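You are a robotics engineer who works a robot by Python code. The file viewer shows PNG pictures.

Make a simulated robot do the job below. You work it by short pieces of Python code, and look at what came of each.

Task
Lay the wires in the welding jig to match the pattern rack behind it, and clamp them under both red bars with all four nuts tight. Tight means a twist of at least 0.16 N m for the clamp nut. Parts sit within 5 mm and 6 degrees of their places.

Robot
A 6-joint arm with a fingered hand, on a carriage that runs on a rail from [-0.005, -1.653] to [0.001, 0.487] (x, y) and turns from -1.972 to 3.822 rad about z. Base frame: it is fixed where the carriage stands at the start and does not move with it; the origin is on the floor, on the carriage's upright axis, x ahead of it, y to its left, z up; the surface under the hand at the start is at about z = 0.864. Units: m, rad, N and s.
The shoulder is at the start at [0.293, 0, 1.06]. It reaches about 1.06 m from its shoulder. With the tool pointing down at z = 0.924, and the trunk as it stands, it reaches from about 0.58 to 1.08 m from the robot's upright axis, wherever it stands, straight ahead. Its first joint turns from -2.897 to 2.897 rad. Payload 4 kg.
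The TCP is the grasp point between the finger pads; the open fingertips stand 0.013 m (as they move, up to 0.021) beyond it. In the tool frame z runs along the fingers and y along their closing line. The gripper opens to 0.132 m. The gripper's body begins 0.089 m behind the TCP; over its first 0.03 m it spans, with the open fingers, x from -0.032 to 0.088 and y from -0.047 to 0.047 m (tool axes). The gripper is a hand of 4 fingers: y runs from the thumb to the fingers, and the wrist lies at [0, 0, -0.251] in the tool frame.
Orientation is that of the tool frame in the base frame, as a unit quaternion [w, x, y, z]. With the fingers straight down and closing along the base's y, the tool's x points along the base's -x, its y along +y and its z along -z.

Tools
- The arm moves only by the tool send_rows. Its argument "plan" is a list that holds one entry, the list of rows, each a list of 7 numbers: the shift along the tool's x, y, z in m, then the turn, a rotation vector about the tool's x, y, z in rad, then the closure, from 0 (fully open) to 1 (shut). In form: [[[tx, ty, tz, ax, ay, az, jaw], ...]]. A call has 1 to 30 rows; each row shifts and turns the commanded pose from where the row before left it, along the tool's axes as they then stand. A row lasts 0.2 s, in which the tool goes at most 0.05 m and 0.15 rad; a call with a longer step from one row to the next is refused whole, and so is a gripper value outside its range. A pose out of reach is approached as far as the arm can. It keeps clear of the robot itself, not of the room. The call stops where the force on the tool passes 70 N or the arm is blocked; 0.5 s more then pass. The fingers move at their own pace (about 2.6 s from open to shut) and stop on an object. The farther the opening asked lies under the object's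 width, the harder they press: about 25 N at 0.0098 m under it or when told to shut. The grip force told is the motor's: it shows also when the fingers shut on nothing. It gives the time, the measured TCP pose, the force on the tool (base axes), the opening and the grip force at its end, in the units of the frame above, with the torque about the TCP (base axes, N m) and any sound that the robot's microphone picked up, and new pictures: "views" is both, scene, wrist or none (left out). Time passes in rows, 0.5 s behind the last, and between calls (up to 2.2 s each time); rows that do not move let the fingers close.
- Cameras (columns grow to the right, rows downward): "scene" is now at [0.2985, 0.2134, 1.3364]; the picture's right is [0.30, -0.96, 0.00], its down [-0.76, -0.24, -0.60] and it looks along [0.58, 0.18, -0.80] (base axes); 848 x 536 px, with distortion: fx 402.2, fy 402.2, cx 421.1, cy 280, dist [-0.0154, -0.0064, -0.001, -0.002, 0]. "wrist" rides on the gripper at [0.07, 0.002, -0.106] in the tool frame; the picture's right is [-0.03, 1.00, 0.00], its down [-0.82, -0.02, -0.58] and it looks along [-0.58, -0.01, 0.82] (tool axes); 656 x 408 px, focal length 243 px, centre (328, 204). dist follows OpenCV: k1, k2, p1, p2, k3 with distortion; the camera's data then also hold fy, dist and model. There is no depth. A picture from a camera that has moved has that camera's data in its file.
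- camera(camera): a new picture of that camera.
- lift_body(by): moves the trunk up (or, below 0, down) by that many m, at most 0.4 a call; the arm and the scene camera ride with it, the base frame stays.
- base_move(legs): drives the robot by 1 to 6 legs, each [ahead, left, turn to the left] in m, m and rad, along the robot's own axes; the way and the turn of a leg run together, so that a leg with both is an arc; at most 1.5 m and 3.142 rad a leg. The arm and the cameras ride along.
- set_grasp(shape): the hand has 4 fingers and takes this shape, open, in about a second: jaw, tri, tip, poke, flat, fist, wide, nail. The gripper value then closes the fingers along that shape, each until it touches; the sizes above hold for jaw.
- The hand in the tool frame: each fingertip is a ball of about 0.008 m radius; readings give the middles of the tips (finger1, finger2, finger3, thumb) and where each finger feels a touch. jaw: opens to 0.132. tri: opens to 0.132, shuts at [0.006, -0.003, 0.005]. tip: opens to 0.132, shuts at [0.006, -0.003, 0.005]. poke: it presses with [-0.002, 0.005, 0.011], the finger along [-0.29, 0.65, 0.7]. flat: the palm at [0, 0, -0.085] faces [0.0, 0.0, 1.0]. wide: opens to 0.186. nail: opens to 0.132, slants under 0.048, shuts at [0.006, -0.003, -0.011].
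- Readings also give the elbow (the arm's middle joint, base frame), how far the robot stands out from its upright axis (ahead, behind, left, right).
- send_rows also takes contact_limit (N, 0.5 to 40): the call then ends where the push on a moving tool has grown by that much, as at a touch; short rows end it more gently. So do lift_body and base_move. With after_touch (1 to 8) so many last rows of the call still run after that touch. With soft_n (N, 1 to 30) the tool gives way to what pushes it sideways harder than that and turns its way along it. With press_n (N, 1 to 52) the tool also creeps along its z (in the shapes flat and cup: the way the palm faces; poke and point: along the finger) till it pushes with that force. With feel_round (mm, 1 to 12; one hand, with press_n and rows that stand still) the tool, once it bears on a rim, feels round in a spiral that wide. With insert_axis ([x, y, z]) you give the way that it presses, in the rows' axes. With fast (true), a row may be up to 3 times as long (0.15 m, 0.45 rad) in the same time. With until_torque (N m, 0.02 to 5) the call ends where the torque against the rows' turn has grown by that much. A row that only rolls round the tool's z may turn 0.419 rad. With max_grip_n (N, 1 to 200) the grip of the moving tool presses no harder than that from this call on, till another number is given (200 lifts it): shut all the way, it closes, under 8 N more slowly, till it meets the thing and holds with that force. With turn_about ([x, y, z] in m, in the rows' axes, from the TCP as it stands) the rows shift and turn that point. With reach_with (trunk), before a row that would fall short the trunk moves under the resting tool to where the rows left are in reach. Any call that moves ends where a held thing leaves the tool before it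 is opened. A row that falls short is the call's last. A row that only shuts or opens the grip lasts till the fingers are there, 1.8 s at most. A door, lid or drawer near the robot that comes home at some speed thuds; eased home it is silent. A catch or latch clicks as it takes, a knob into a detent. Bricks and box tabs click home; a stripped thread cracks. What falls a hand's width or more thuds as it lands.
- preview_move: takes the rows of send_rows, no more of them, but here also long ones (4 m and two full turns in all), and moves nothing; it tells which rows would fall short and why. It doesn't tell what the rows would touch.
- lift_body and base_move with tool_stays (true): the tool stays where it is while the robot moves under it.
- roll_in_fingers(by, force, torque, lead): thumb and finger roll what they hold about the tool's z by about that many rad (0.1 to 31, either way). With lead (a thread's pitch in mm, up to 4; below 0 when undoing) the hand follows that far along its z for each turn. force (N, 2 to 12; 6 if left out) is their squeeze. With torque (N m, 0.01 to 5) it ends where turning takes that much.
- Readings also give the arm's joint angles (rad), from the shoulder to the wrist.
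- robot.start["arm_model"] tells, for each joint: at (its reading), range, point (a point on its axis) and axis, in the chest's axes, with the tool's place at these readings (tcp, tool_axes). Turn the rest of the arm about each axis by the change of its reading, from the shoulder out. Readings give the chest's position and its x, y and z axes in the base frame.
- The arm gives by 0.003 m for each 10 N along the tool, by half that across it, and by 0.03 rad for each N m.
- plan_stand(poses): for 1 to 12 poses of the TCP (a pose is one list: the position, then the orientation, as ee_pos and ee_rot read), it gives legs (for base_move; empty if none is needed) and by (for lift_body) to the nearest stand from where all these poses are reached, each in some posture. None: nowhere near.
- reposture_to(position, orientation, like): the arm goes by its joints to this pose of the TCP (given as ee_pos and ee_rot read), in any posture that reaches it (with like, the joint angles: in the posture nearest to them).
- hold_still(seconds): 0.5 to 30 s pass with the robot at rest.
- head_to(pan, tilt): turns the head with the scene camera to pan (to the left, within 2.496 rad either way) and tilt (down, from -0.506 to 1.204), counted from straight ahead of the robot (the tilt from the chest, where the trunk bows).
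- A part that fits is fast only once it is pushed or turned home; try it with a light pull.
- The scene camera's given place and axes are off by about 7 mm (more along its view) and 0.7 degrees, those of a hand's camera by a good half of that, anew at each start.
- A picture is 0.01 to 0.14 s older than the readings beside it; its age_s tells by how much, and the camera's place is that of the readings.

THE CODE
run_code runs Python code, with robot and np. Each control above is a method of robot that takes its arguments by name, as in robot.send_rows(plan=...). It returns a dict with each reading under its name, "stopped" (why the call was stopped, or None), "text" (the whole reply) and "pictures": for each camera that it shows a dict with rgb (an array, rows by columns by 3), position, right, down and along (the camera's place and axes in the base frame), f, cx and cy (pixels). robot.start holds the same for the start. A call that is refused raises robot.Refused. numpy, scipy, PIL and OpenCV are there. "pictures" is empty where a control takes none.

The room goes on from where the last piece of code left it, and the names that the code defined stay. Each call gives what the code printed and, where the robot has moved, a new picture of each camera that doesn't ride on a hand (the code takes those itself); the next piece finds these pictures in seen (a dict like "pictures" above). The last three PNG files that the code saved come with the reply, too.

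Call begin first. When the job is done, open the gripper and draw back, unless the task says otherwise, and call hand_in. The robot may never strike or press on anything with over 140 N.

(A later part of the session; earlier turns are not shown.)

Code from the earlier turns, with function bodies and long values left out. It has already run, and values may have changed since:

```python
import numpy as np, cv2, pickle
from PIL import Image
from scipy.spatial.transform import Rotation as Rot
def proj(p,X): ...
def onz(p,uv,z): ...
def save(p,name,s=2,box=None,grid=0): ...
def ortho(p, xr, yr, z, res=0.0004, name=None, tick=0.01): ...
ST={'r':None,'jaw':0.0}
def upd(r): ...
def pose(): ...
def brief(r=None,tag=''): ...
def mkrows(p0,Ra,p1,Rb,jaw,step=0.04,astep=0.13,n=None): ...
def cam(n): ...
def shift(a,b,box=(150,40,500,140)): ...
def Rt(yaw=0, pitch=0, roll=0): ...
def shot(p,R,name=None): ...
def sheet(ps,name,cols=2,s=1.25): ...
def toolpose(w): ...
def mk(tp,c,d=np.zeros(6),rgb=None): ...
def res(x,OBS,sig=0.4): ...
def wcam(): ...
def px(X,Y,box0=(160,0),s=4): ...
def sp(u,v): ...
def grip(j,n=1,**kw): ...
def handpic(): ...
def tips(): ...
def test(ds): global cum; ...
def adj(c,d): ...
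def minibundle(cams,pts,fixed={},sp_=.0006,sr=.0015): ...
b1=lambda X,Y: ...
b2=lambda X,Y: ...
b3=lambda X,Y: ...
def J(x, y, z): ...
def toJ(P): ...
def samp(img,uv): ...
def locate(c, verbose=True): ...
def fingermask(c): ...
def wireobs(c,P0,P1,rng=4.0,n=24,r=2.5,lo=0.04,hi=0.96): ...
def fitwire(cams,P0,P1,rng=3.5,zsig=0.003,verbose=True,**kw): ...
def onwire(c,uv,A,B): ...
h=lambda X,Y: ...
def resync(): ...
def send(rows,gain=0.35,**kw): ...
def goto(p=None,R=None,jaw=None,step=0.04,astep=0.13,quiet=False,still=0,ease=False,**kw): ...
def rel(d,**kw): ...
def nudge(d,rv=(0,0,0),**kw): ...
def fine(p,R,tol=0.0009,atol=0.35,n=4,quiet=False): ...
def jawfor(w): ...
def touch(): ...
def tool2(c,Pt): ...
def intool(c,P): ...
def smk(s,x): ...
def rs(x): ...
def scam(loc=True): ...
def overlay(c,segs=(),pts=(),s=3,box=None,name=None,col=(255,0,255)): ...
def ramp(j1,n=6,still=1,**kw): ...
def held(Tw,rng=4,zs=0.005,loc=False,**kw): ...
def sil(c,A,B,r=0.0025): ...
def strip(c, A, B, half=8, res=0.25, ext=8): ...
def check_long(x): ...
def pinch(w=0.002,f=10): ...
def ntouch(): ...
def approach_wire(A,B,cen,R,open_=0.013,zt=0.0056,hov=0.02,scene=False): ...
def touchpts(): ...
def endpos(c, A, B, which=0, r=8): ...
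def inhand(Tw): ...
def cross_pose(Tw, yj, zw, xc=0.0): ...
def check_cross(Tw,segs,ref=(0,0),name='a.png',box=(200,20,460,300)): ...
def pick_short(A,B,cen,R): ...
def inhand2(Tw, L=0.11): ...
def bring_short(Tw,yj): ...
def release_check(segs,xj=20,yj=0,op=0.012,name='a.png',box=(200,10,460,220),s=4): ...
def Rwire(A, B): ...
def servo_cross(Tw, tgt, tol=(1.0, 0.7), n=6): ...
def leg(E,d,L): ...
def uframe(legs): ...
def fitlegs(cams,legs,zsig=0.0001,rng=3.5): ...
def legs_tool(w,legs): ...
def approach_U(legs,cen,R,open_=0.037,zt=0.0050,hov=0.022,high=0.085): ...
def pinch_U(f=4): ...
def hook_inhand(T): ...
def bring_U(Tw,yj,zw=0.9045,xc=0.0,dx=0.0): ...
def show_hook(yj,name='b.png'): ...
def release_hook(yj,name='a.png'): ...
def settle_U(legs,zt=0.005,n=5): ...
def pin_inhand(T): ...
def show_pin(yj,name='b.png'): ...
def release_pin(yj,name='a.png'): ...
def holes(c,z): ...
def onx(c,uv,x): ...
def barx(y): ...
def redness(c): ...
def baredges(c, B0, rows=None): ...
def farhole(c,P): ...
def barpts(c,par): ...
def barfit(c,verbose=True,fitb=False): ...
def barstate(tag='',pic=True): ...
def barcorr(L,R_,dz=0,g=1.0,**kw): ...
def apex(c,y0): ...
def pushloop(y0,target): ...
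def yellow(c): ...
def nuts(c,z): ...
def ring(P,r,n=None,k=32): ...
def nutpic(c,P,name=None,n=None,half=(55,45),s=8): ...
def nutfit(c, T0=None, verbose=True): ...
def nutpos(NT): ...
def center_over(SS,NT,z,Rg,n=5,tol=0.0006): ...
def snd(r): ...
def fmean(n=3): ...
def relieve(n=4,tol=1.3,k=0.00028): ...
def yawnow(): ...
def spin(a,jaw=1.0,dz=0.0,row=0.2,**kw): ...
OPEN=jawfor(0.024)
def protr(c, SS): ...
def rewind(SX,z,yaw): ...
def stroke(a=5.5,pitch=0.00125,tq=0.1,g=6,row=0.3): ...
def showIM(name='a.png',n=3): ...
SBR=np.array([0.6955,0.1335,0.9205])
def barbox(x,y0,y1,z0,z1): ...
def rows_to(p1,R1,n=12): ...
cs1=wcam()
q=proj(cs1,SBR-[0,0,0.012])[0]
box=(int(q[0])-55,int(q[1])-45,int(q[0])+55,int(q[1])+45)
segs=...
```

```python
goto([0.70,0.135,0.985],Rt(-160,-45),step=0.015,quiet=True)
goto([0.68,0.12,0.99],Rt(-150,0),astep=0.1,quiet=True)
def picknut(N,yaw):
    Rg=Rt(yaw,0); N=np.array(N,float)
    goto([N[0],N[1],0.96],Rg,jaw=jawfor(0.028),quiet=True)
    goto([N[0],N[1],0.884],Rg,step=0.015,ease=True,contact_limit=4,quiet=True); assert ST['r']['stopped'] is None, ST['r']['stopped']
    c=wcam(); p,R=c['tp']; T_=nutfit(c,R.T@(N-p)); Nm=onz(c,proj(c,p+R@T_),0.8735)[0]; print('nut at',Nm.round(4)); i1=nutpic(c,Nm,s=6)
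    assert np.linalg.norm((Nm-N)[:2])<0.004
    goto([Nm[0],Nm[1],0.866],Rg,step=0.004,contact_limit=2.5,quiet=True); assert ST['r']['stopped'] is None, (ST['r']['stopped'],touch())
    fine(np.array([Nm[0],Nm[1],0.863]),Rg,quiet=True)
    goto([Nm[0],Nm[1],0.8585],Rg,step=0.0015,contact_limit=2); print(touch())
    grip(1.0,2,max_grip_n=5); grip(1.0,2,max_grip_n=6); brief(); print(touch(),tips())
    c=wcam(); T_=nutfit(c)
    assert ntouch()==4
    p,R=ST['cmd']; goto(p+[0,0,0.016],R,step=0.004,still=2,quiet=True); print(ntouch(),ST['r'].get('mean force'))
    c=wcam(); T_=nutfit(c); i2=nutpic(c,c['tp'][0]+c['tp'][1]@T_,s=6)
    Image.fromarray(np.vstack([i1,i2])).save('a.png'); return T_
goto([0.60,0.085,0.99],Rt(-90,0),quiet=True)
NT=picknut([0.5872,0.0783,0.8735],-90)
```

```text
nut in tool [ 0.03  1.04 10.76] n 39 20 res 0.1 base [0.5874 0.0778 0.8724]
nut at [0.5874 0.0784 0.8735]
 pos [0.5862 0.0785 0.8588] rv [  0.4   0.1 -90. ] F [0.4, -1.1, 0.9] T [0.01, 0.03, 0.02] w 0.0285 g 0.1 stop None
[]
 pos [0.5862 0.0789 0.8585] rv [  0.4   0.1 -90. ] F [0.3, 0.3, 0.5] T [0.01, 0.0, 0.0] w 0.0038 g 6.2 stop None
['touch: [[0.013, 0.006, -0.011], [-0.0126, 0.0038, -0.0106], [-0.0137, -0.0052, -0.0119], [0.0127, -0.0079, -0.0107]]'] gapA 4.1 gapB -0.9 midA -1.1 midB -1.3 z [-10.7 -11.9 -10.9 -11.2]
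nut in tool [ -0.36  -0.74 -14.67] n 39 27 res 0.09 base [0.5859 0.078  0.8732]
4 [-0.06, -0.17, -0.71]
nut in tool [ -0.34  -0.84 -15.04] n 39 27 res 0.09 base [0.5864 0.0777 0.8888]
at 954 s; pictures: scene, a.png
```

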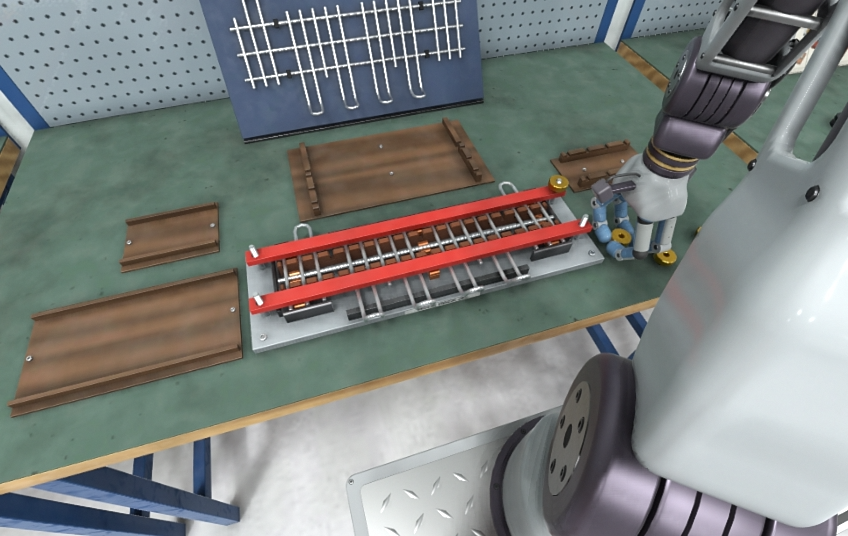

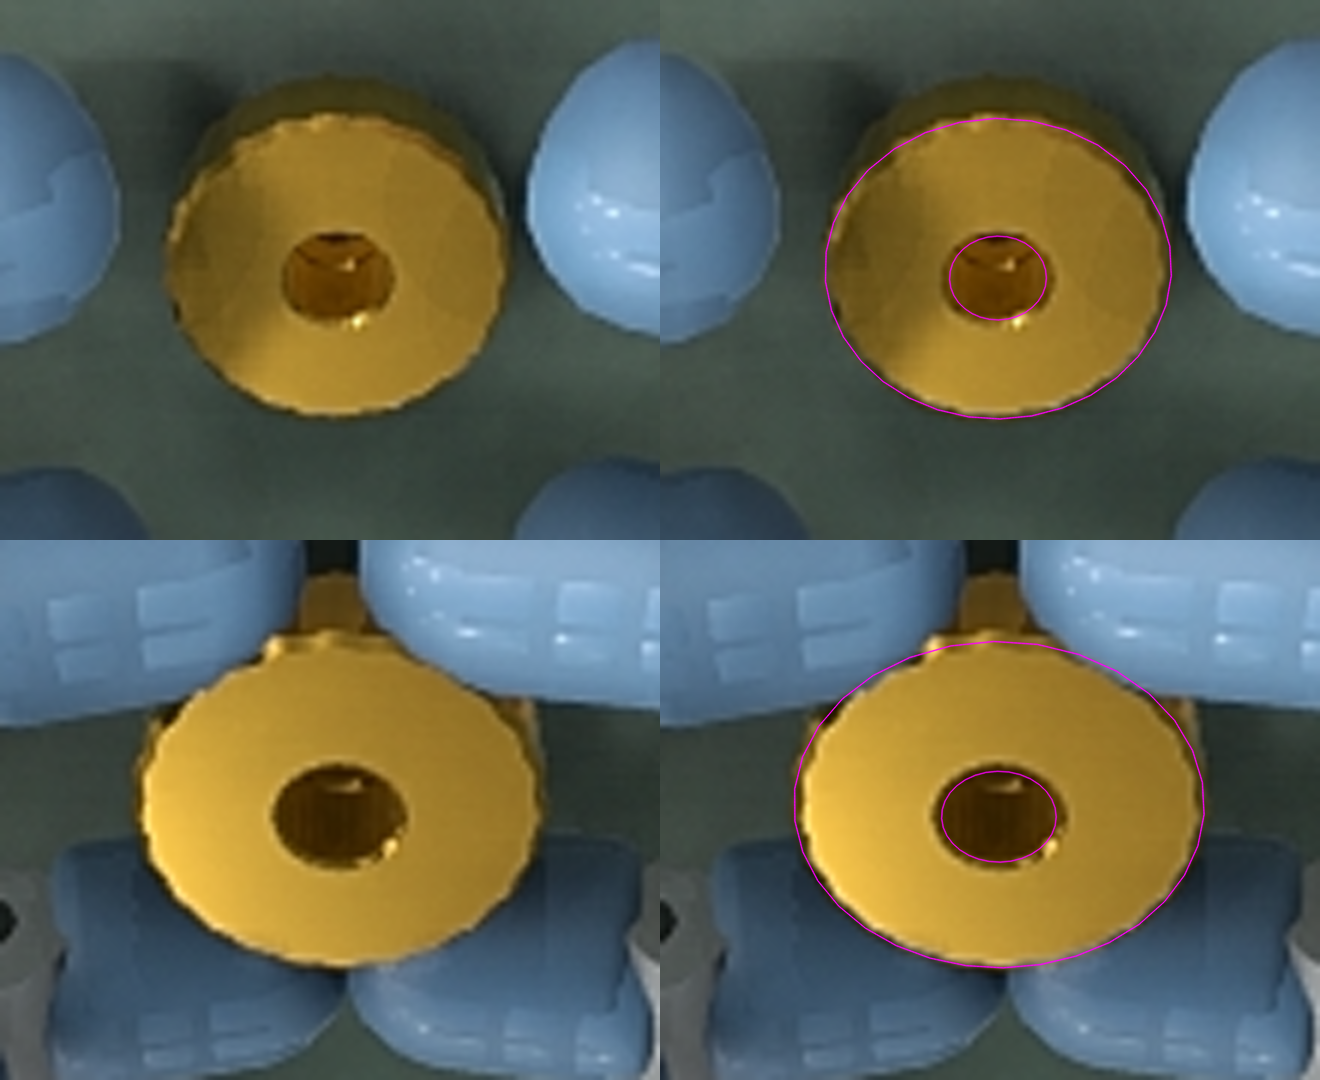

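```python
def bring(SX,yaw,NT):
    p,R=ST['cmd']; goto([p[0],p[1],0.965],R,step=0.02,quiet=True)
    y0=yawnow(); mid=(np.array(p[:2])+SX[:2])/2
    goto([mid[0],mid[1],0.965],Rt((y0+yaw)/2-10,0),step=0.025,quiet=True)
    goto([SX[0],SX[1],0.965],Rt(yaw,0),step=0.025,quiet=True,ease=True)
    assert np.linalg.norm(pose()[0][:2]-SX[:2])<0.005
    goto([SX[0],SX[1],0.944],Rt(yaw,0),step=0.006,still=1); print(ST['r']["joints allow a turn about the tool's z of"],ntouch())
    c=wcam(); NT=nutfit(c)
    overlay(c,ring(SX,0.0035)+ring(SX-[0,0,0.019],0.005)+ring(c['tp'][0]+c['tp'][1]@NT,0.015),s=6,box=(260,110,400,260),name='a.png'); return NT,c
SBL=J(40,232,0.9202); YAW1=100
NT,c=bring(SBL,YAW1,NT); save(c,'b.png',2)
```

```text
pos [0.6959 0.5977 0.9439] rv [-0.1  0.  99.8] F [0.4, -0.1, -1.1] T [-0.03, 0.0, 0.01] w 0.0038 g 6.4 stop None
[5.585, -0.175] 4
nut in tool [ -0.5   -0.7  -14.94] n 39 27 res 0.1 base [0.697  0.5977 0.9583]
at 964 s; pictures: scene, a.png, b.png
```

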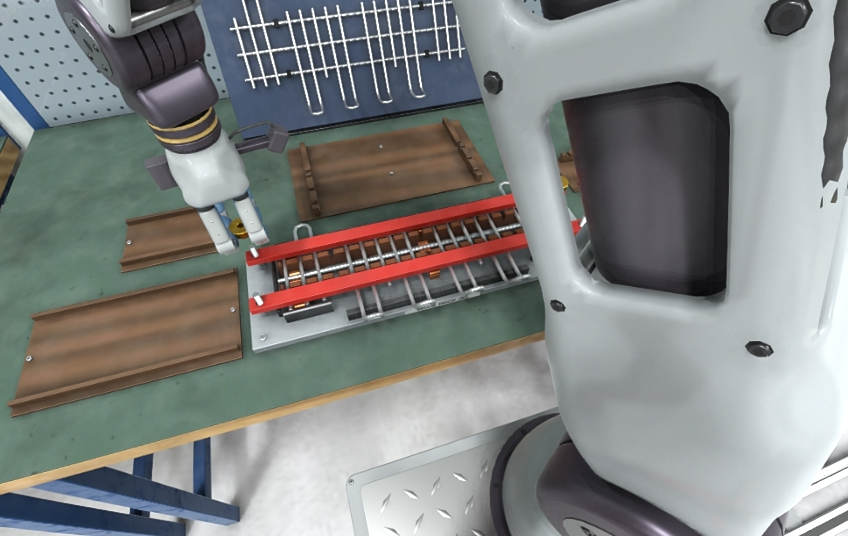

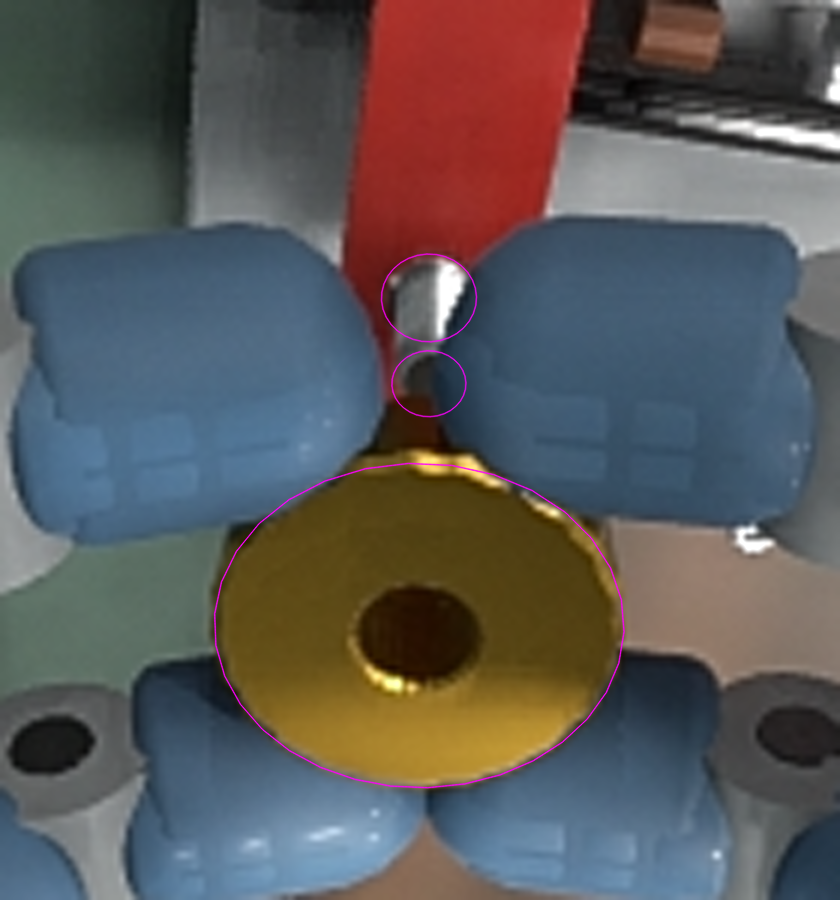

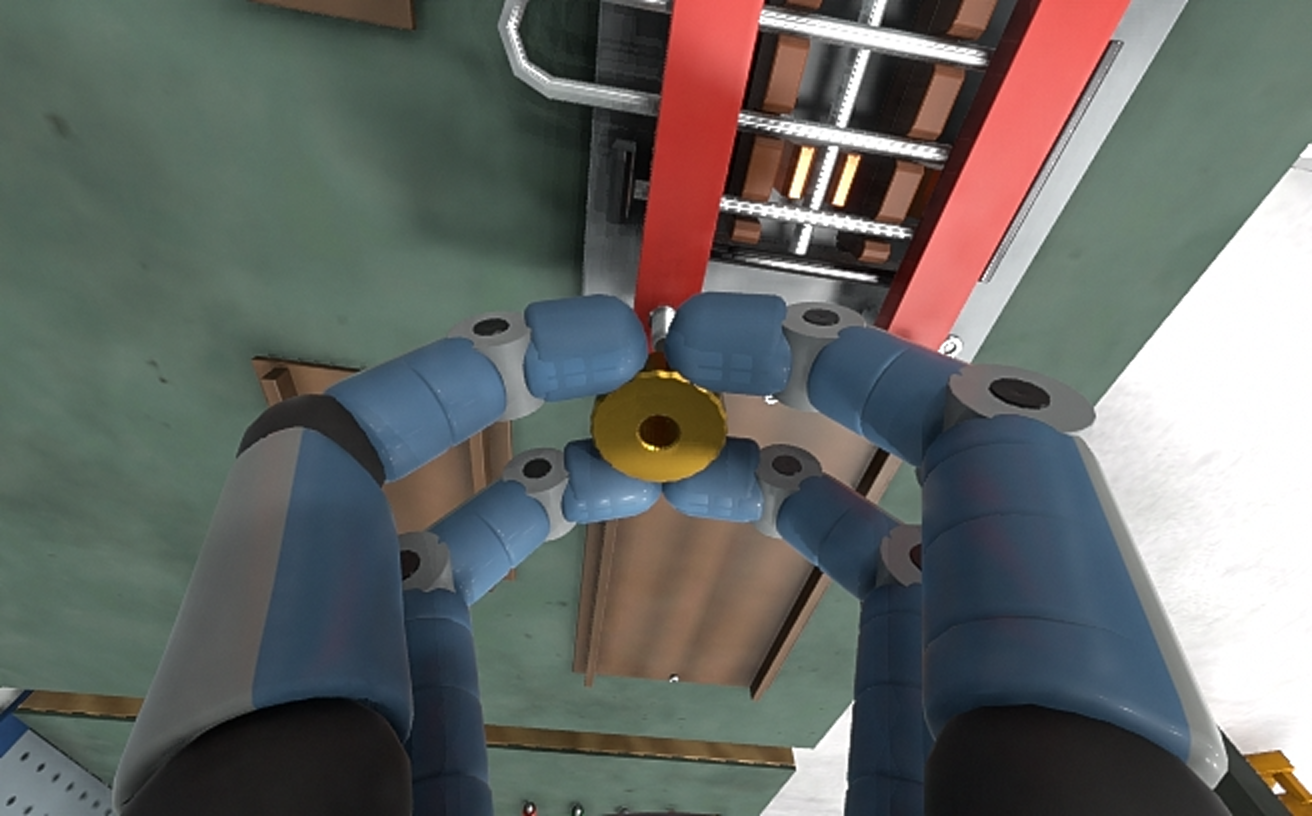

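```python
def seat(SX,yaw,NT):
    center_over(SX,NT,0.924,Rt(yaw,0),n=3,tol=0.0009)
    p,R=ST['cmd']; goto(p+[0,0,-0.010],R,step=0.001,contact_limit=2.5); P,c=nutpos(NT); print(np.round((P-SX)*1e3,2))
    if pose()[0][2]>0.9185: print('stopped high'); return c
    for i in range(5):
        r=send([[0,0,0,0,0,0,1.0]]*6,press_n=2.5); resync(); print('  press',r['ee_pos'],r.get('mean force'),r['contact_force'],snd(r))
        if r['mean force'][2]>1.2: break
        F=np.array(r['mean force'])
        if np.linalg.norm(F[:2])>2.5: relieve(n=1,k=0.0002)
    c=wcam(); nutfit(c); return c
c=seat(SBL,YAW1,NT); save(c,'a.png',6,box=(230,120,430,270))
```

```text
err [ 0.42 -0.79] z 0.9239
 pos [0.6963 0.5976 0.9145] rv [-0.1 -0.1 99.8] F [-0.5, 0.3, 0.1] T [0.01, -0.01, -0.02] w 0.0038 g 6.0 stop None
[0.09 1.16 9.23]
  press [0.6967, 0.5975, 0.9089] [0.0, 0.17, -0.87] [0.0, 0.1, -0.5] []
  press [0.6965, 0.5977, 0.9044] [-0.43, 0.49, -0.1] [-1.3, 0.5, 3.7] []
  press [0.6965, 0.5977, 0.9046] [-0.18, -0.29, 2.4] [0.2, -0.5, 2.6] []
nut in tool [  0.46  -0.56 -16.5 ] n 39 14 res 0.1 base [0.6965 0.5965 0.9216]
at 972 s; pictures: scene, a.png
```

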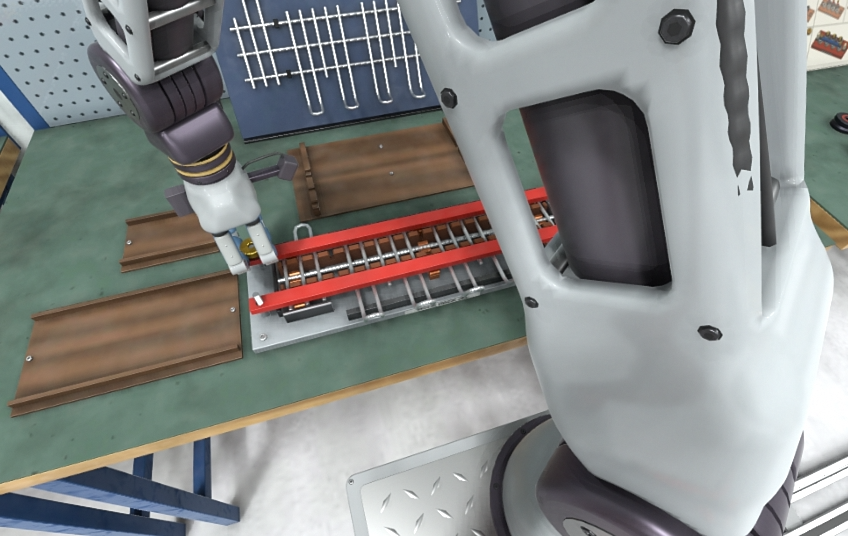

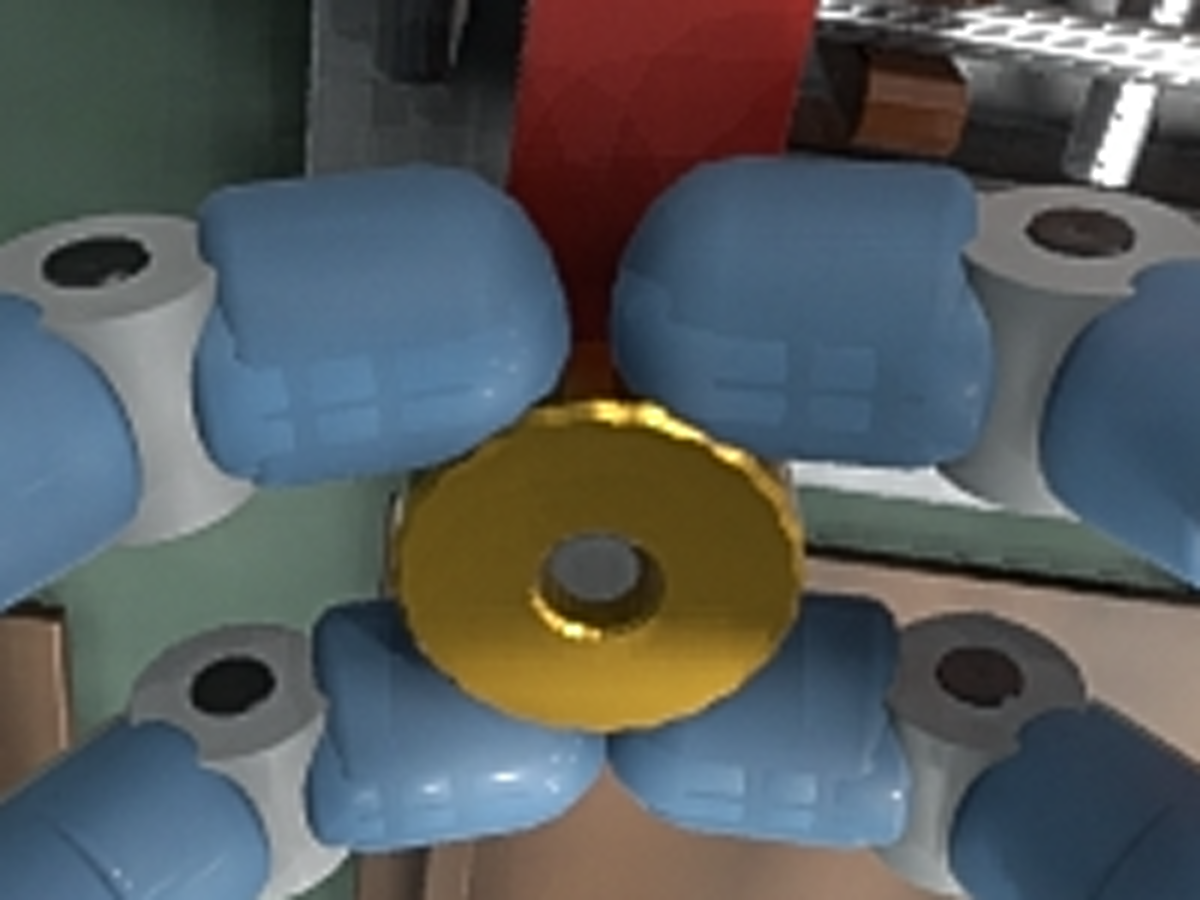

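```python
IM=[]
r=spin(5.4,press_n=2,until_torque=0.1)
SBL=np.array([0.6964,0.5973,0.9202])
h_,c=rewind(SBL,0.9055,YAW1)
for z in (0.9045,0.9035):
    if r['stopped']: break
    r=stroke(5.4,tq=0.08)
    h_,c=rewind(SBL,z,YAW1)
showIM('c.png')
```

```text
spin 5.40 yaw 150.5 pos [0.696, 0.5966, 0.9043] F [-0.9, -4.3, 1.1] T [-0.01, -0.03, 0.02] g 5.6 None []
rewound [0.6963 0.5979 0.9056] touch 0 protr -0.12 nut top [0.6969 0.5958 0.9222]
  grip gapA 3.7 gapB 8.8 midA 1.0 midB -0.5 z [ -9.7 -11.1 -10.2  -9.6] F [2.2, -0.3, 0.3] 3
spin 5.40 yaw 150.5 pos [0.6969, 0.5962, 0.903] F [2.9, -1.8, 1.4] T [0.01, -0.02, -0.01] g 6.0 None []
rewound [0.697  0.5977 0.9053] touch 0 protr 0.75 nut top [0.6962 0.5949 0.9211]
  grip gapA 10.0 gapB -0.3 midA -0.1 midB -0.8 z [-10.5 -11.1 -10.5 -10.7] F [0.1, -0.4, 0.0] 4
spin 5.40 yaw 150.1 pos [0.6967, 0.5972, 0.9042] F [-0.3, 1.3, -0.5] T [0.0, -0.06, 0.01] g 4.3 None []
rewound [0.6963 0.598  0.9035] touch 0 protr 1.58 nut top [0.6962 0.5959 0.9203]
at 1006 s; pictures: scene, c.png
```

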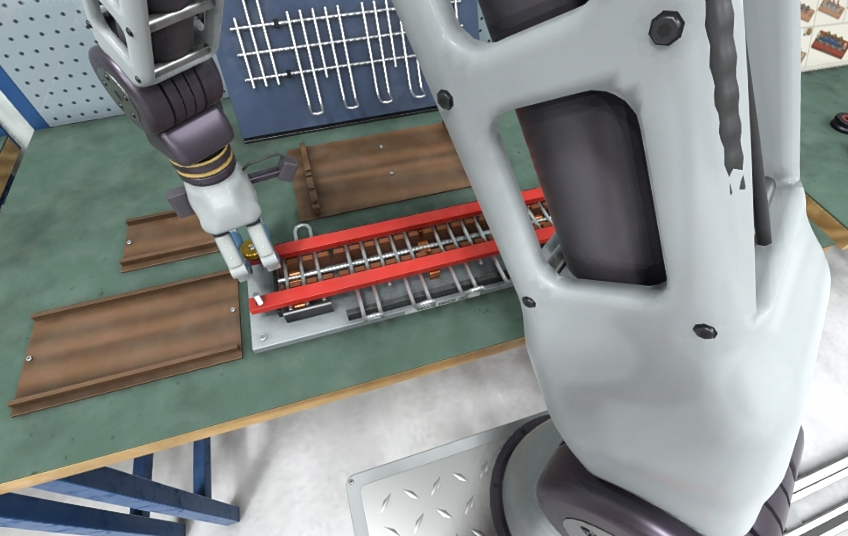

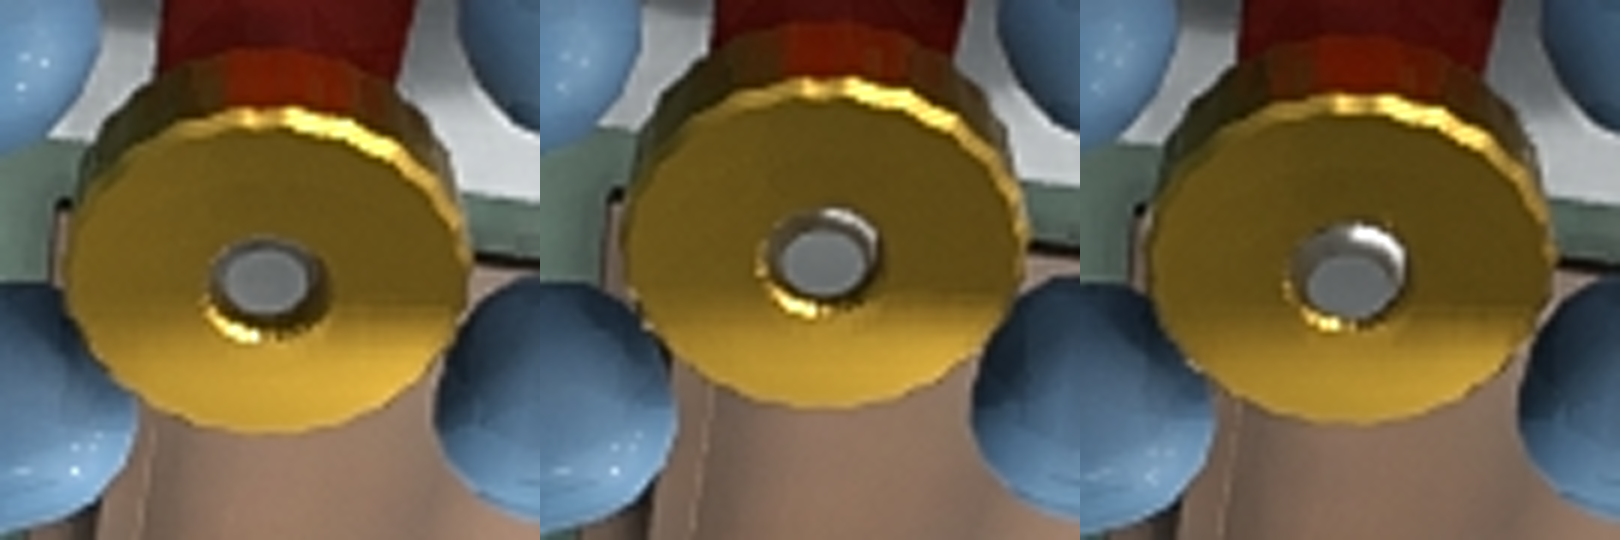

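```python
r=stroke(5.4,tq=0.08,row=0.25)
h_,c=rewind(SBL,0.903,YAW1)
if not r['stopped']:
    grip(1.0,1,max_grip_n=8); print(tips(),ntouch(),ST['r']['wrist_torque'])
    for i in range(2):
        r=spin(2.7,dz=0.0005,until_torque=0.08,row=0.09)
        if r['stopped']: break
def tmean(n=3):
    ts=[]
    for i in range(n):
        r=upd(robot.send_rows(plan=[[[0,0,0,0,0,0,ST['jaw']]]])); ts.append(r['wrist_torque'][2])
    return np.mean(ts)
print(tmean()); print(ST['r']['text'])
```

```text
grip gapA 9.9 gapB 1.9 midA -2.4 midB -2.2 z [-10.8 -10.4 -10.5 -10.8] F [-1.9, 1.3, 0.5] 4
spin 5.40 yaw 150.5 pos [0.6957, 0.5973, 0.9026] F [-4.5, -3.6, 0.5] T [0.0, -0.02, 0.06] g 6.4 None []
rewound [0.6954 0.5982 0.903 ] touch 0 protr 2.55 nut top [0.6965 0.5958 0.9187]
gapA 5.9 gapB 1.6 midA -1.3 midB -1.0 z [-11.1 -10.6 -11.  -11.4] 4 [-0.02, 0.01, -0.08]
Traceback (most recent call last):
  File "code141", line 6, in <module>
    r=spin(2.7,dz=0.0005,until_torque=0.08,row=0.09)
  File "code129", line 14, in spin
    n=int(np.ceil(abs(a)/row)); r=robot.send_rows(plan=[[[0,0,dz/n,0,0,a/n,jaw]]*n],**kw); upd(r); ST['jaw']=jaw; resync()
                                  ~~~~~~~~~~~~~~~^^^^^^^^^^^^^^^^^^^^^^^^^^^^^^^^^^^^^^^^
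Refused: the rows must be a list of 1 to 30 entries
at 1021 s; pictures: scene
```

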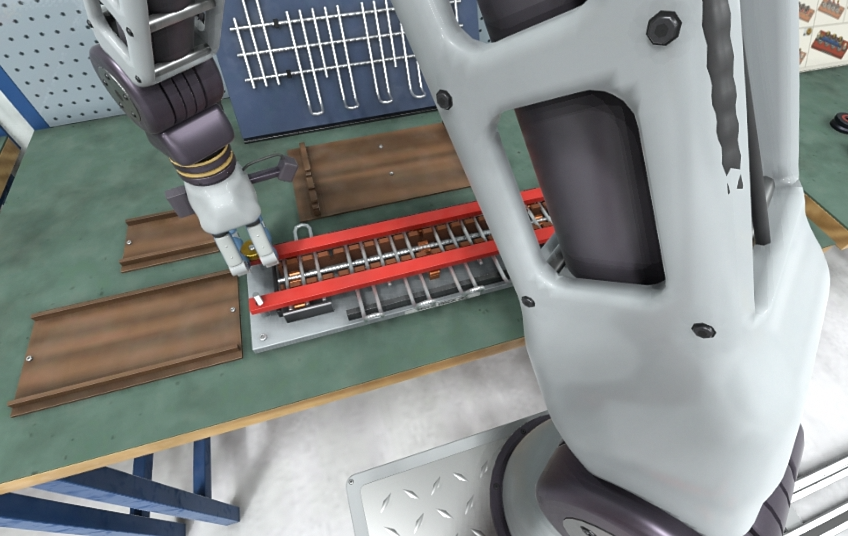

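```python
def tmean(n=3):
    ts=[]
    for i in range(n):
        r=upd(robot.send_rows(plan=[[[0,0,0,0,0,0,ST['jaw']]]])); ts.append(r['wrist_torque'][2])
    return np.round(np.mean(ts),3),ts
print(tmean(),ST['r']['contact_force'])
for i in range(2):
    r=spin(2.6,dz=0.0005,until_torque=0.1,row=0.09)
    if r['stopped']: break
print(tmean()); print(r['text'])
```

```text
(np.float64(-0.023), [0.0, -0.03, -0.04]) [-0.6, 0.1, 0.0]
spin 2.60 yaw -49.6 pos [0.6971, 0.5965, 0.9023] F [8.6, -3.4, 1.0] T [0.05, 0.09, -0.02] g 8.4 None []
spin 2.60 yaw -135.4 pos [0.6968, 0.597, 0.9022] F [1.2, -0.4, -1.0] T [0.0, 0.0, 0.04] g 7.6 stopped in row 18: the torque grew by the amount asked; the commanded pose is now the measured one ['stopped in row 18: the torque grew by the amount asked; the commanded pose is now the measured one']
(np.float64(0.06), [0.05, 0.08, 0.05])
t: 1032.6
ee_pos: [0.6968, 0.597, 0.9022]
ee_rot: [-0.002, 0.925, 0.379, -0.002]
contact_force: [1.2, -0.4, -1.0]
wrist_torque: [0.0, 0.0, 0.04]
gripper_width: 0.0
grasp_force: 7.6
shape: nail
fingertips: [[0.0186, 0.006, -0.0105], [-0.0182, 0.0066, -0.0113], [-0.0181, -0.0038, -0.0122], [0.018, -0.0091, -0.0117]]
touch: [[0.0142, 0.0051, -0.0109], [-0.014, 0.0045, -0.0103], [-0.0143, -0.0025, -0.0108], [0.0135, -0.0058, -0.0121]]
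joint angles: [-0.6, 0.459, 0.0, 2.009, 0.005, 0.677, 1.391]
elbow: [0.4791, 0.4458, 1.4207]
joints allow a turn about the tool's z of: [1.571, -4.363]
trunk travel left (down, up): [-0.375, 0.253]
robot x, y, heading: [0.0037, 0.3194, -0.002]
stands out: [0.773, 0.3, 0.398, 2.203]
chest position: [0.2943, 0.3215, 1.0607]
chest axes: [[1.0, 0.0013, 0.0], [-0.0013, 1.0, 0.0], [0.0, 0.0, 1.0]]
head pan, tilt: [-0.3, 0.951]
stopped in row 18: the torque grew by the amount asked; the commanded pose is now the measured one
at 1033 s; pictures: scene
```

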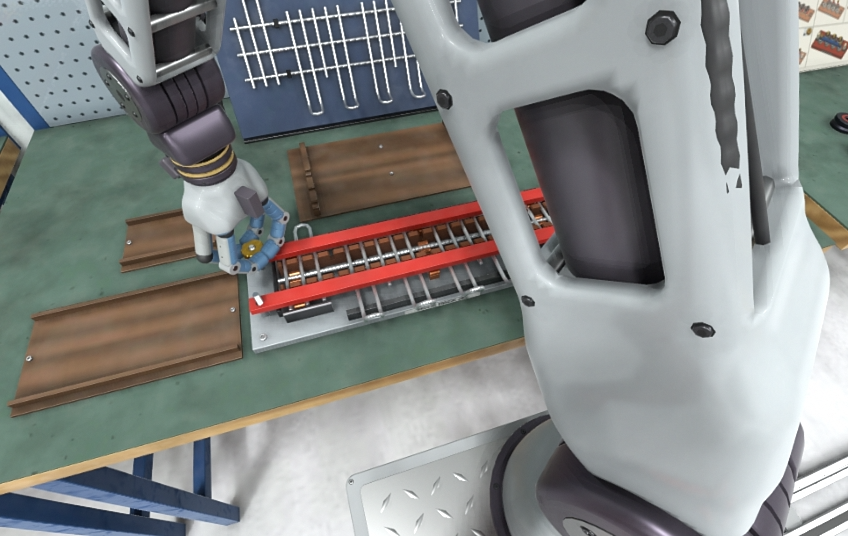

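```python
def tighten(goal=0.26,da=0.035,nmax=14):
    for i in range(nmax):
        r=upd(robot.send_rows(plan=[[[0,0,0,0,0,da/2,1.0],[0,0,0,0,0,da/2,1.0]]],until_torque=0.5))
        t0=r['wrist_torque'][2]; print('  yaw %.1f'%yawnow(),'Tz',t0,'F',r['contact_force'],'g',r['grasp_force'],snd(r))
        if r['stopped'] or snd(r): break
        if t0>=goal-0.02:
            t=tmean(); print('   mean',t)
            if t[0]>=goal-0.01: break
    resync()
tighten()
c=wcam(); save(c,'a.png',6,box=(230,120,430,270)); print(touch())
```

```text
yaw -137.4 Tz 0.14 F [3.7, -0.7, 0.0] g 7.6 []
  yaw -139.1 Tz 0.2 F [3.8, -0.6, 0.1] g 8.0 []
  yaw -141.2 Tz 0.17 F [0.5, -0.9, 0.0] g 8.4 []
  yaw -143.3 Tz 0.21 F [4.9, 2.2, 0.6] g 8.1 []
  yaw -145.2 Tz 0.24 F [4.1, -2.0, -1.4] g 8.2 []
  yaw -147.0 Tz 0.22 F [4.8, 0.0, -0.1] g 8.0 []
  yaw -149.1 Tz 0.25 F [4.3, -1.7, 0.1] g 8.3 []
   mean (np.float64(0.263), [0.28, 0.26, 0.25])
['touch: [[0.0142, 0.0034, -0.0124], [-0.0157, 0.0043, -0.0091], [-0.015, -0.0022, -0.0111], [0.0142, -0.006, -0.0117]]']
at 1039 s; pictures: scene, a.png
```

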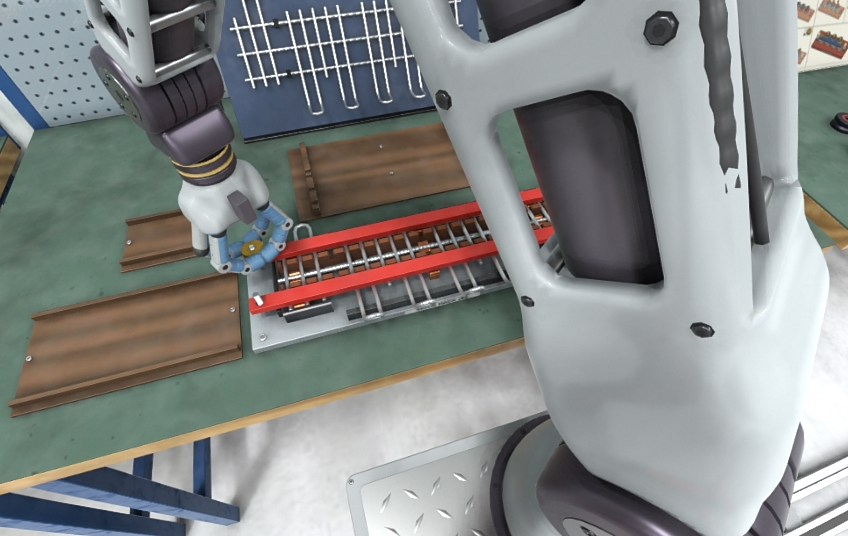

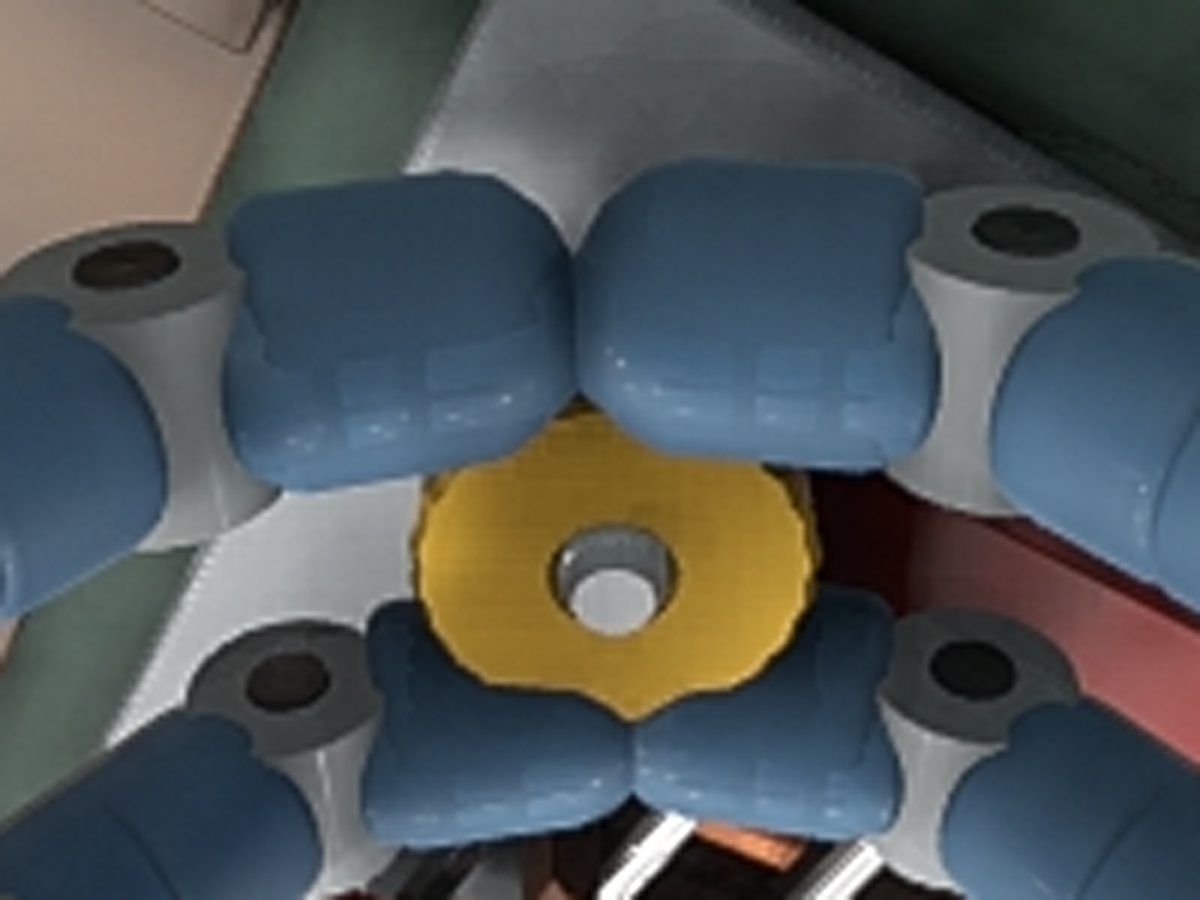

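```python
def release():
    r=grip(OPEN,1); print('open',r['wrist_torque'],r['contact_force'],ntouch(),snd(r))
    c=wcam(); resync(); p,R=ST['cmd']; goto(p+[0,0,0.065],R,step=0.012,quiet=True); return c
c=release(); print(protr(c,SBL)[0])
goto([0.65,0.35,0.98],Rt(-70,0),quiet=True)
goto([0.56,0.03,0.97],Rt(0,0),quiet=True)
NT=picknut([0.5444,0.0195,0.8735],0)
```

```text
open [-0.01, 0.02, -0.01] [0.4, 0.0, 0.1] 0 []
3.4334102327571676
nut in tool [-1.77 -0.18  9.69] n 39 27 res 0.1 base [0.5457 0.0202 0.8726]
nut at [0.5451 0.0202 0.8735]
 pos [0.5459 0.0211 0.8585] rv [-0.1  0.   0. ] F [0.9, 0.3, 1.0] T [0.0, 0.02, -0.03] w 0.0268 g 0.0 stop None
[]
 pos [0.5459 0.0211 0.8581] rv [-0.1  0.   0. ] F [0.1, 0.2, -0.6] T [-0.01, 0.01, -0.03] w 0.0027 g 6.2 stop None
['touch: [[0.0128, 0.0054, -0.0103], [-0.0143, 0.0039, -0.0115], [-0.0137, -0.0058, -0.0111], [0.0132, -0.0069, -0.012]]'] gapA 1.8 gapB 0.0 midA -1.2 midB -0.6 z [-10.9 -10.6 -11.9 -11. ]
nut in tool [ -1.11  -0.61 -14.98] n 39 27 res 0.1 base [0.546  0.0197 0.8727]
4 [-0.23, 0.39, -0.37]
nut in tool [ -1.24  -0.61 -14.84] n 39 27 res 0.07 base [0.5466 0.0181 0.8891]
at 1059 s; pictures: scene, a.png
```

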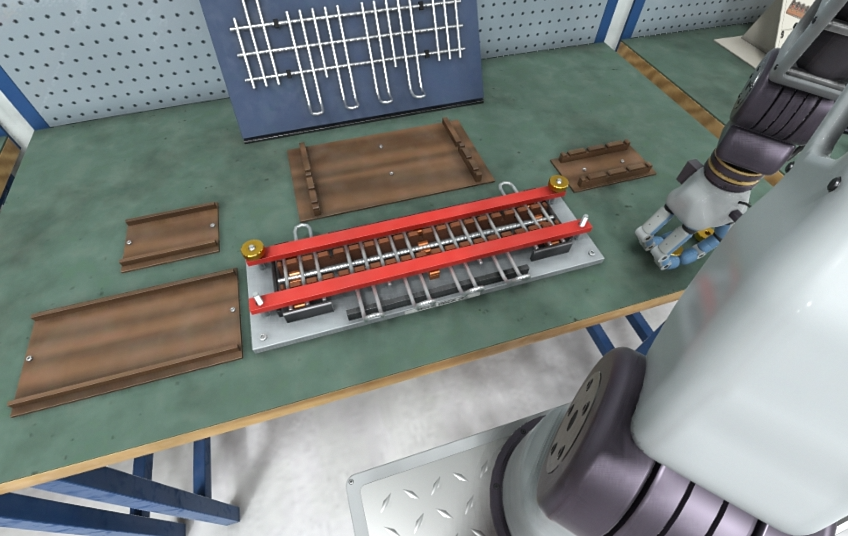

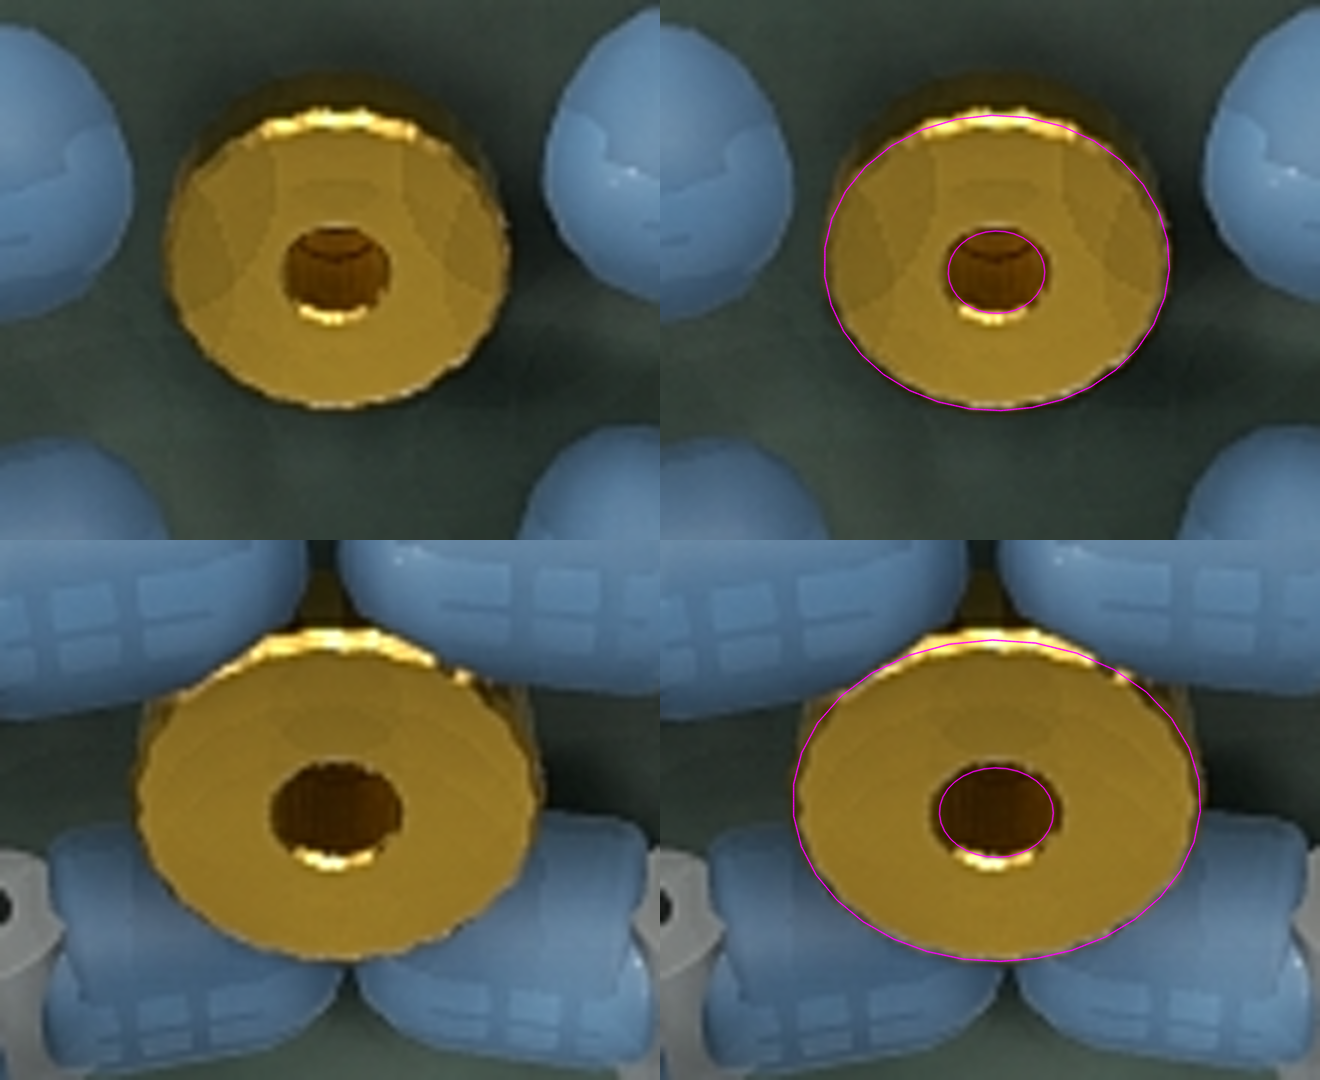

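```python
p,R=ST['cmd']; goto([p[0],p[1],0.968],R,step=0.02,quiet=True)
goto([0.64,0.25,0.968],Rt(30,0),step=0.025,quiet=True)
goto([0.64,0.42,0.968],Rt(60,0),step=0.025,quiet=True)
SFL=J(-40,232,0.9202); YAW2=104
NT,c=bring(SFL,YAW2,NT)
c=seat(SFL,YAW2,NT); save(c,'b.png',6,box=(230,120,430,270))
```

```text
pos [0.617  0.5988 0.9459] rv [ -0.1  -0.1 103.8] F [0.2, 0.4, -1.0] T [0.0, 0.0, 0.03] w 0.0021 g 6.0 stop None
[5.585, -0.349] 4
nut in tool [ -1.57  -0.83 -14.44] n 38 27 res 0.14 base [0.6163 0.599  0.9603]
  err [0.04 0.61] z 0.9233
 pos [0.6156 0.5952 0.9186] rv [ -0.1  -0.1 103.8] F [0.1, -0.4, 0.6] T [-0.01, 0.01, 0.02] w 0.0022 g 5.9 stop stopped in row 9: the force on the tool changed by as much as was asked; the commanded pose now lies on the row's line, as far along as the tool got
[-0.65 -0.66 12.94]
stopped high
at 1074 s; pictures: scene, a.png, b.png
```

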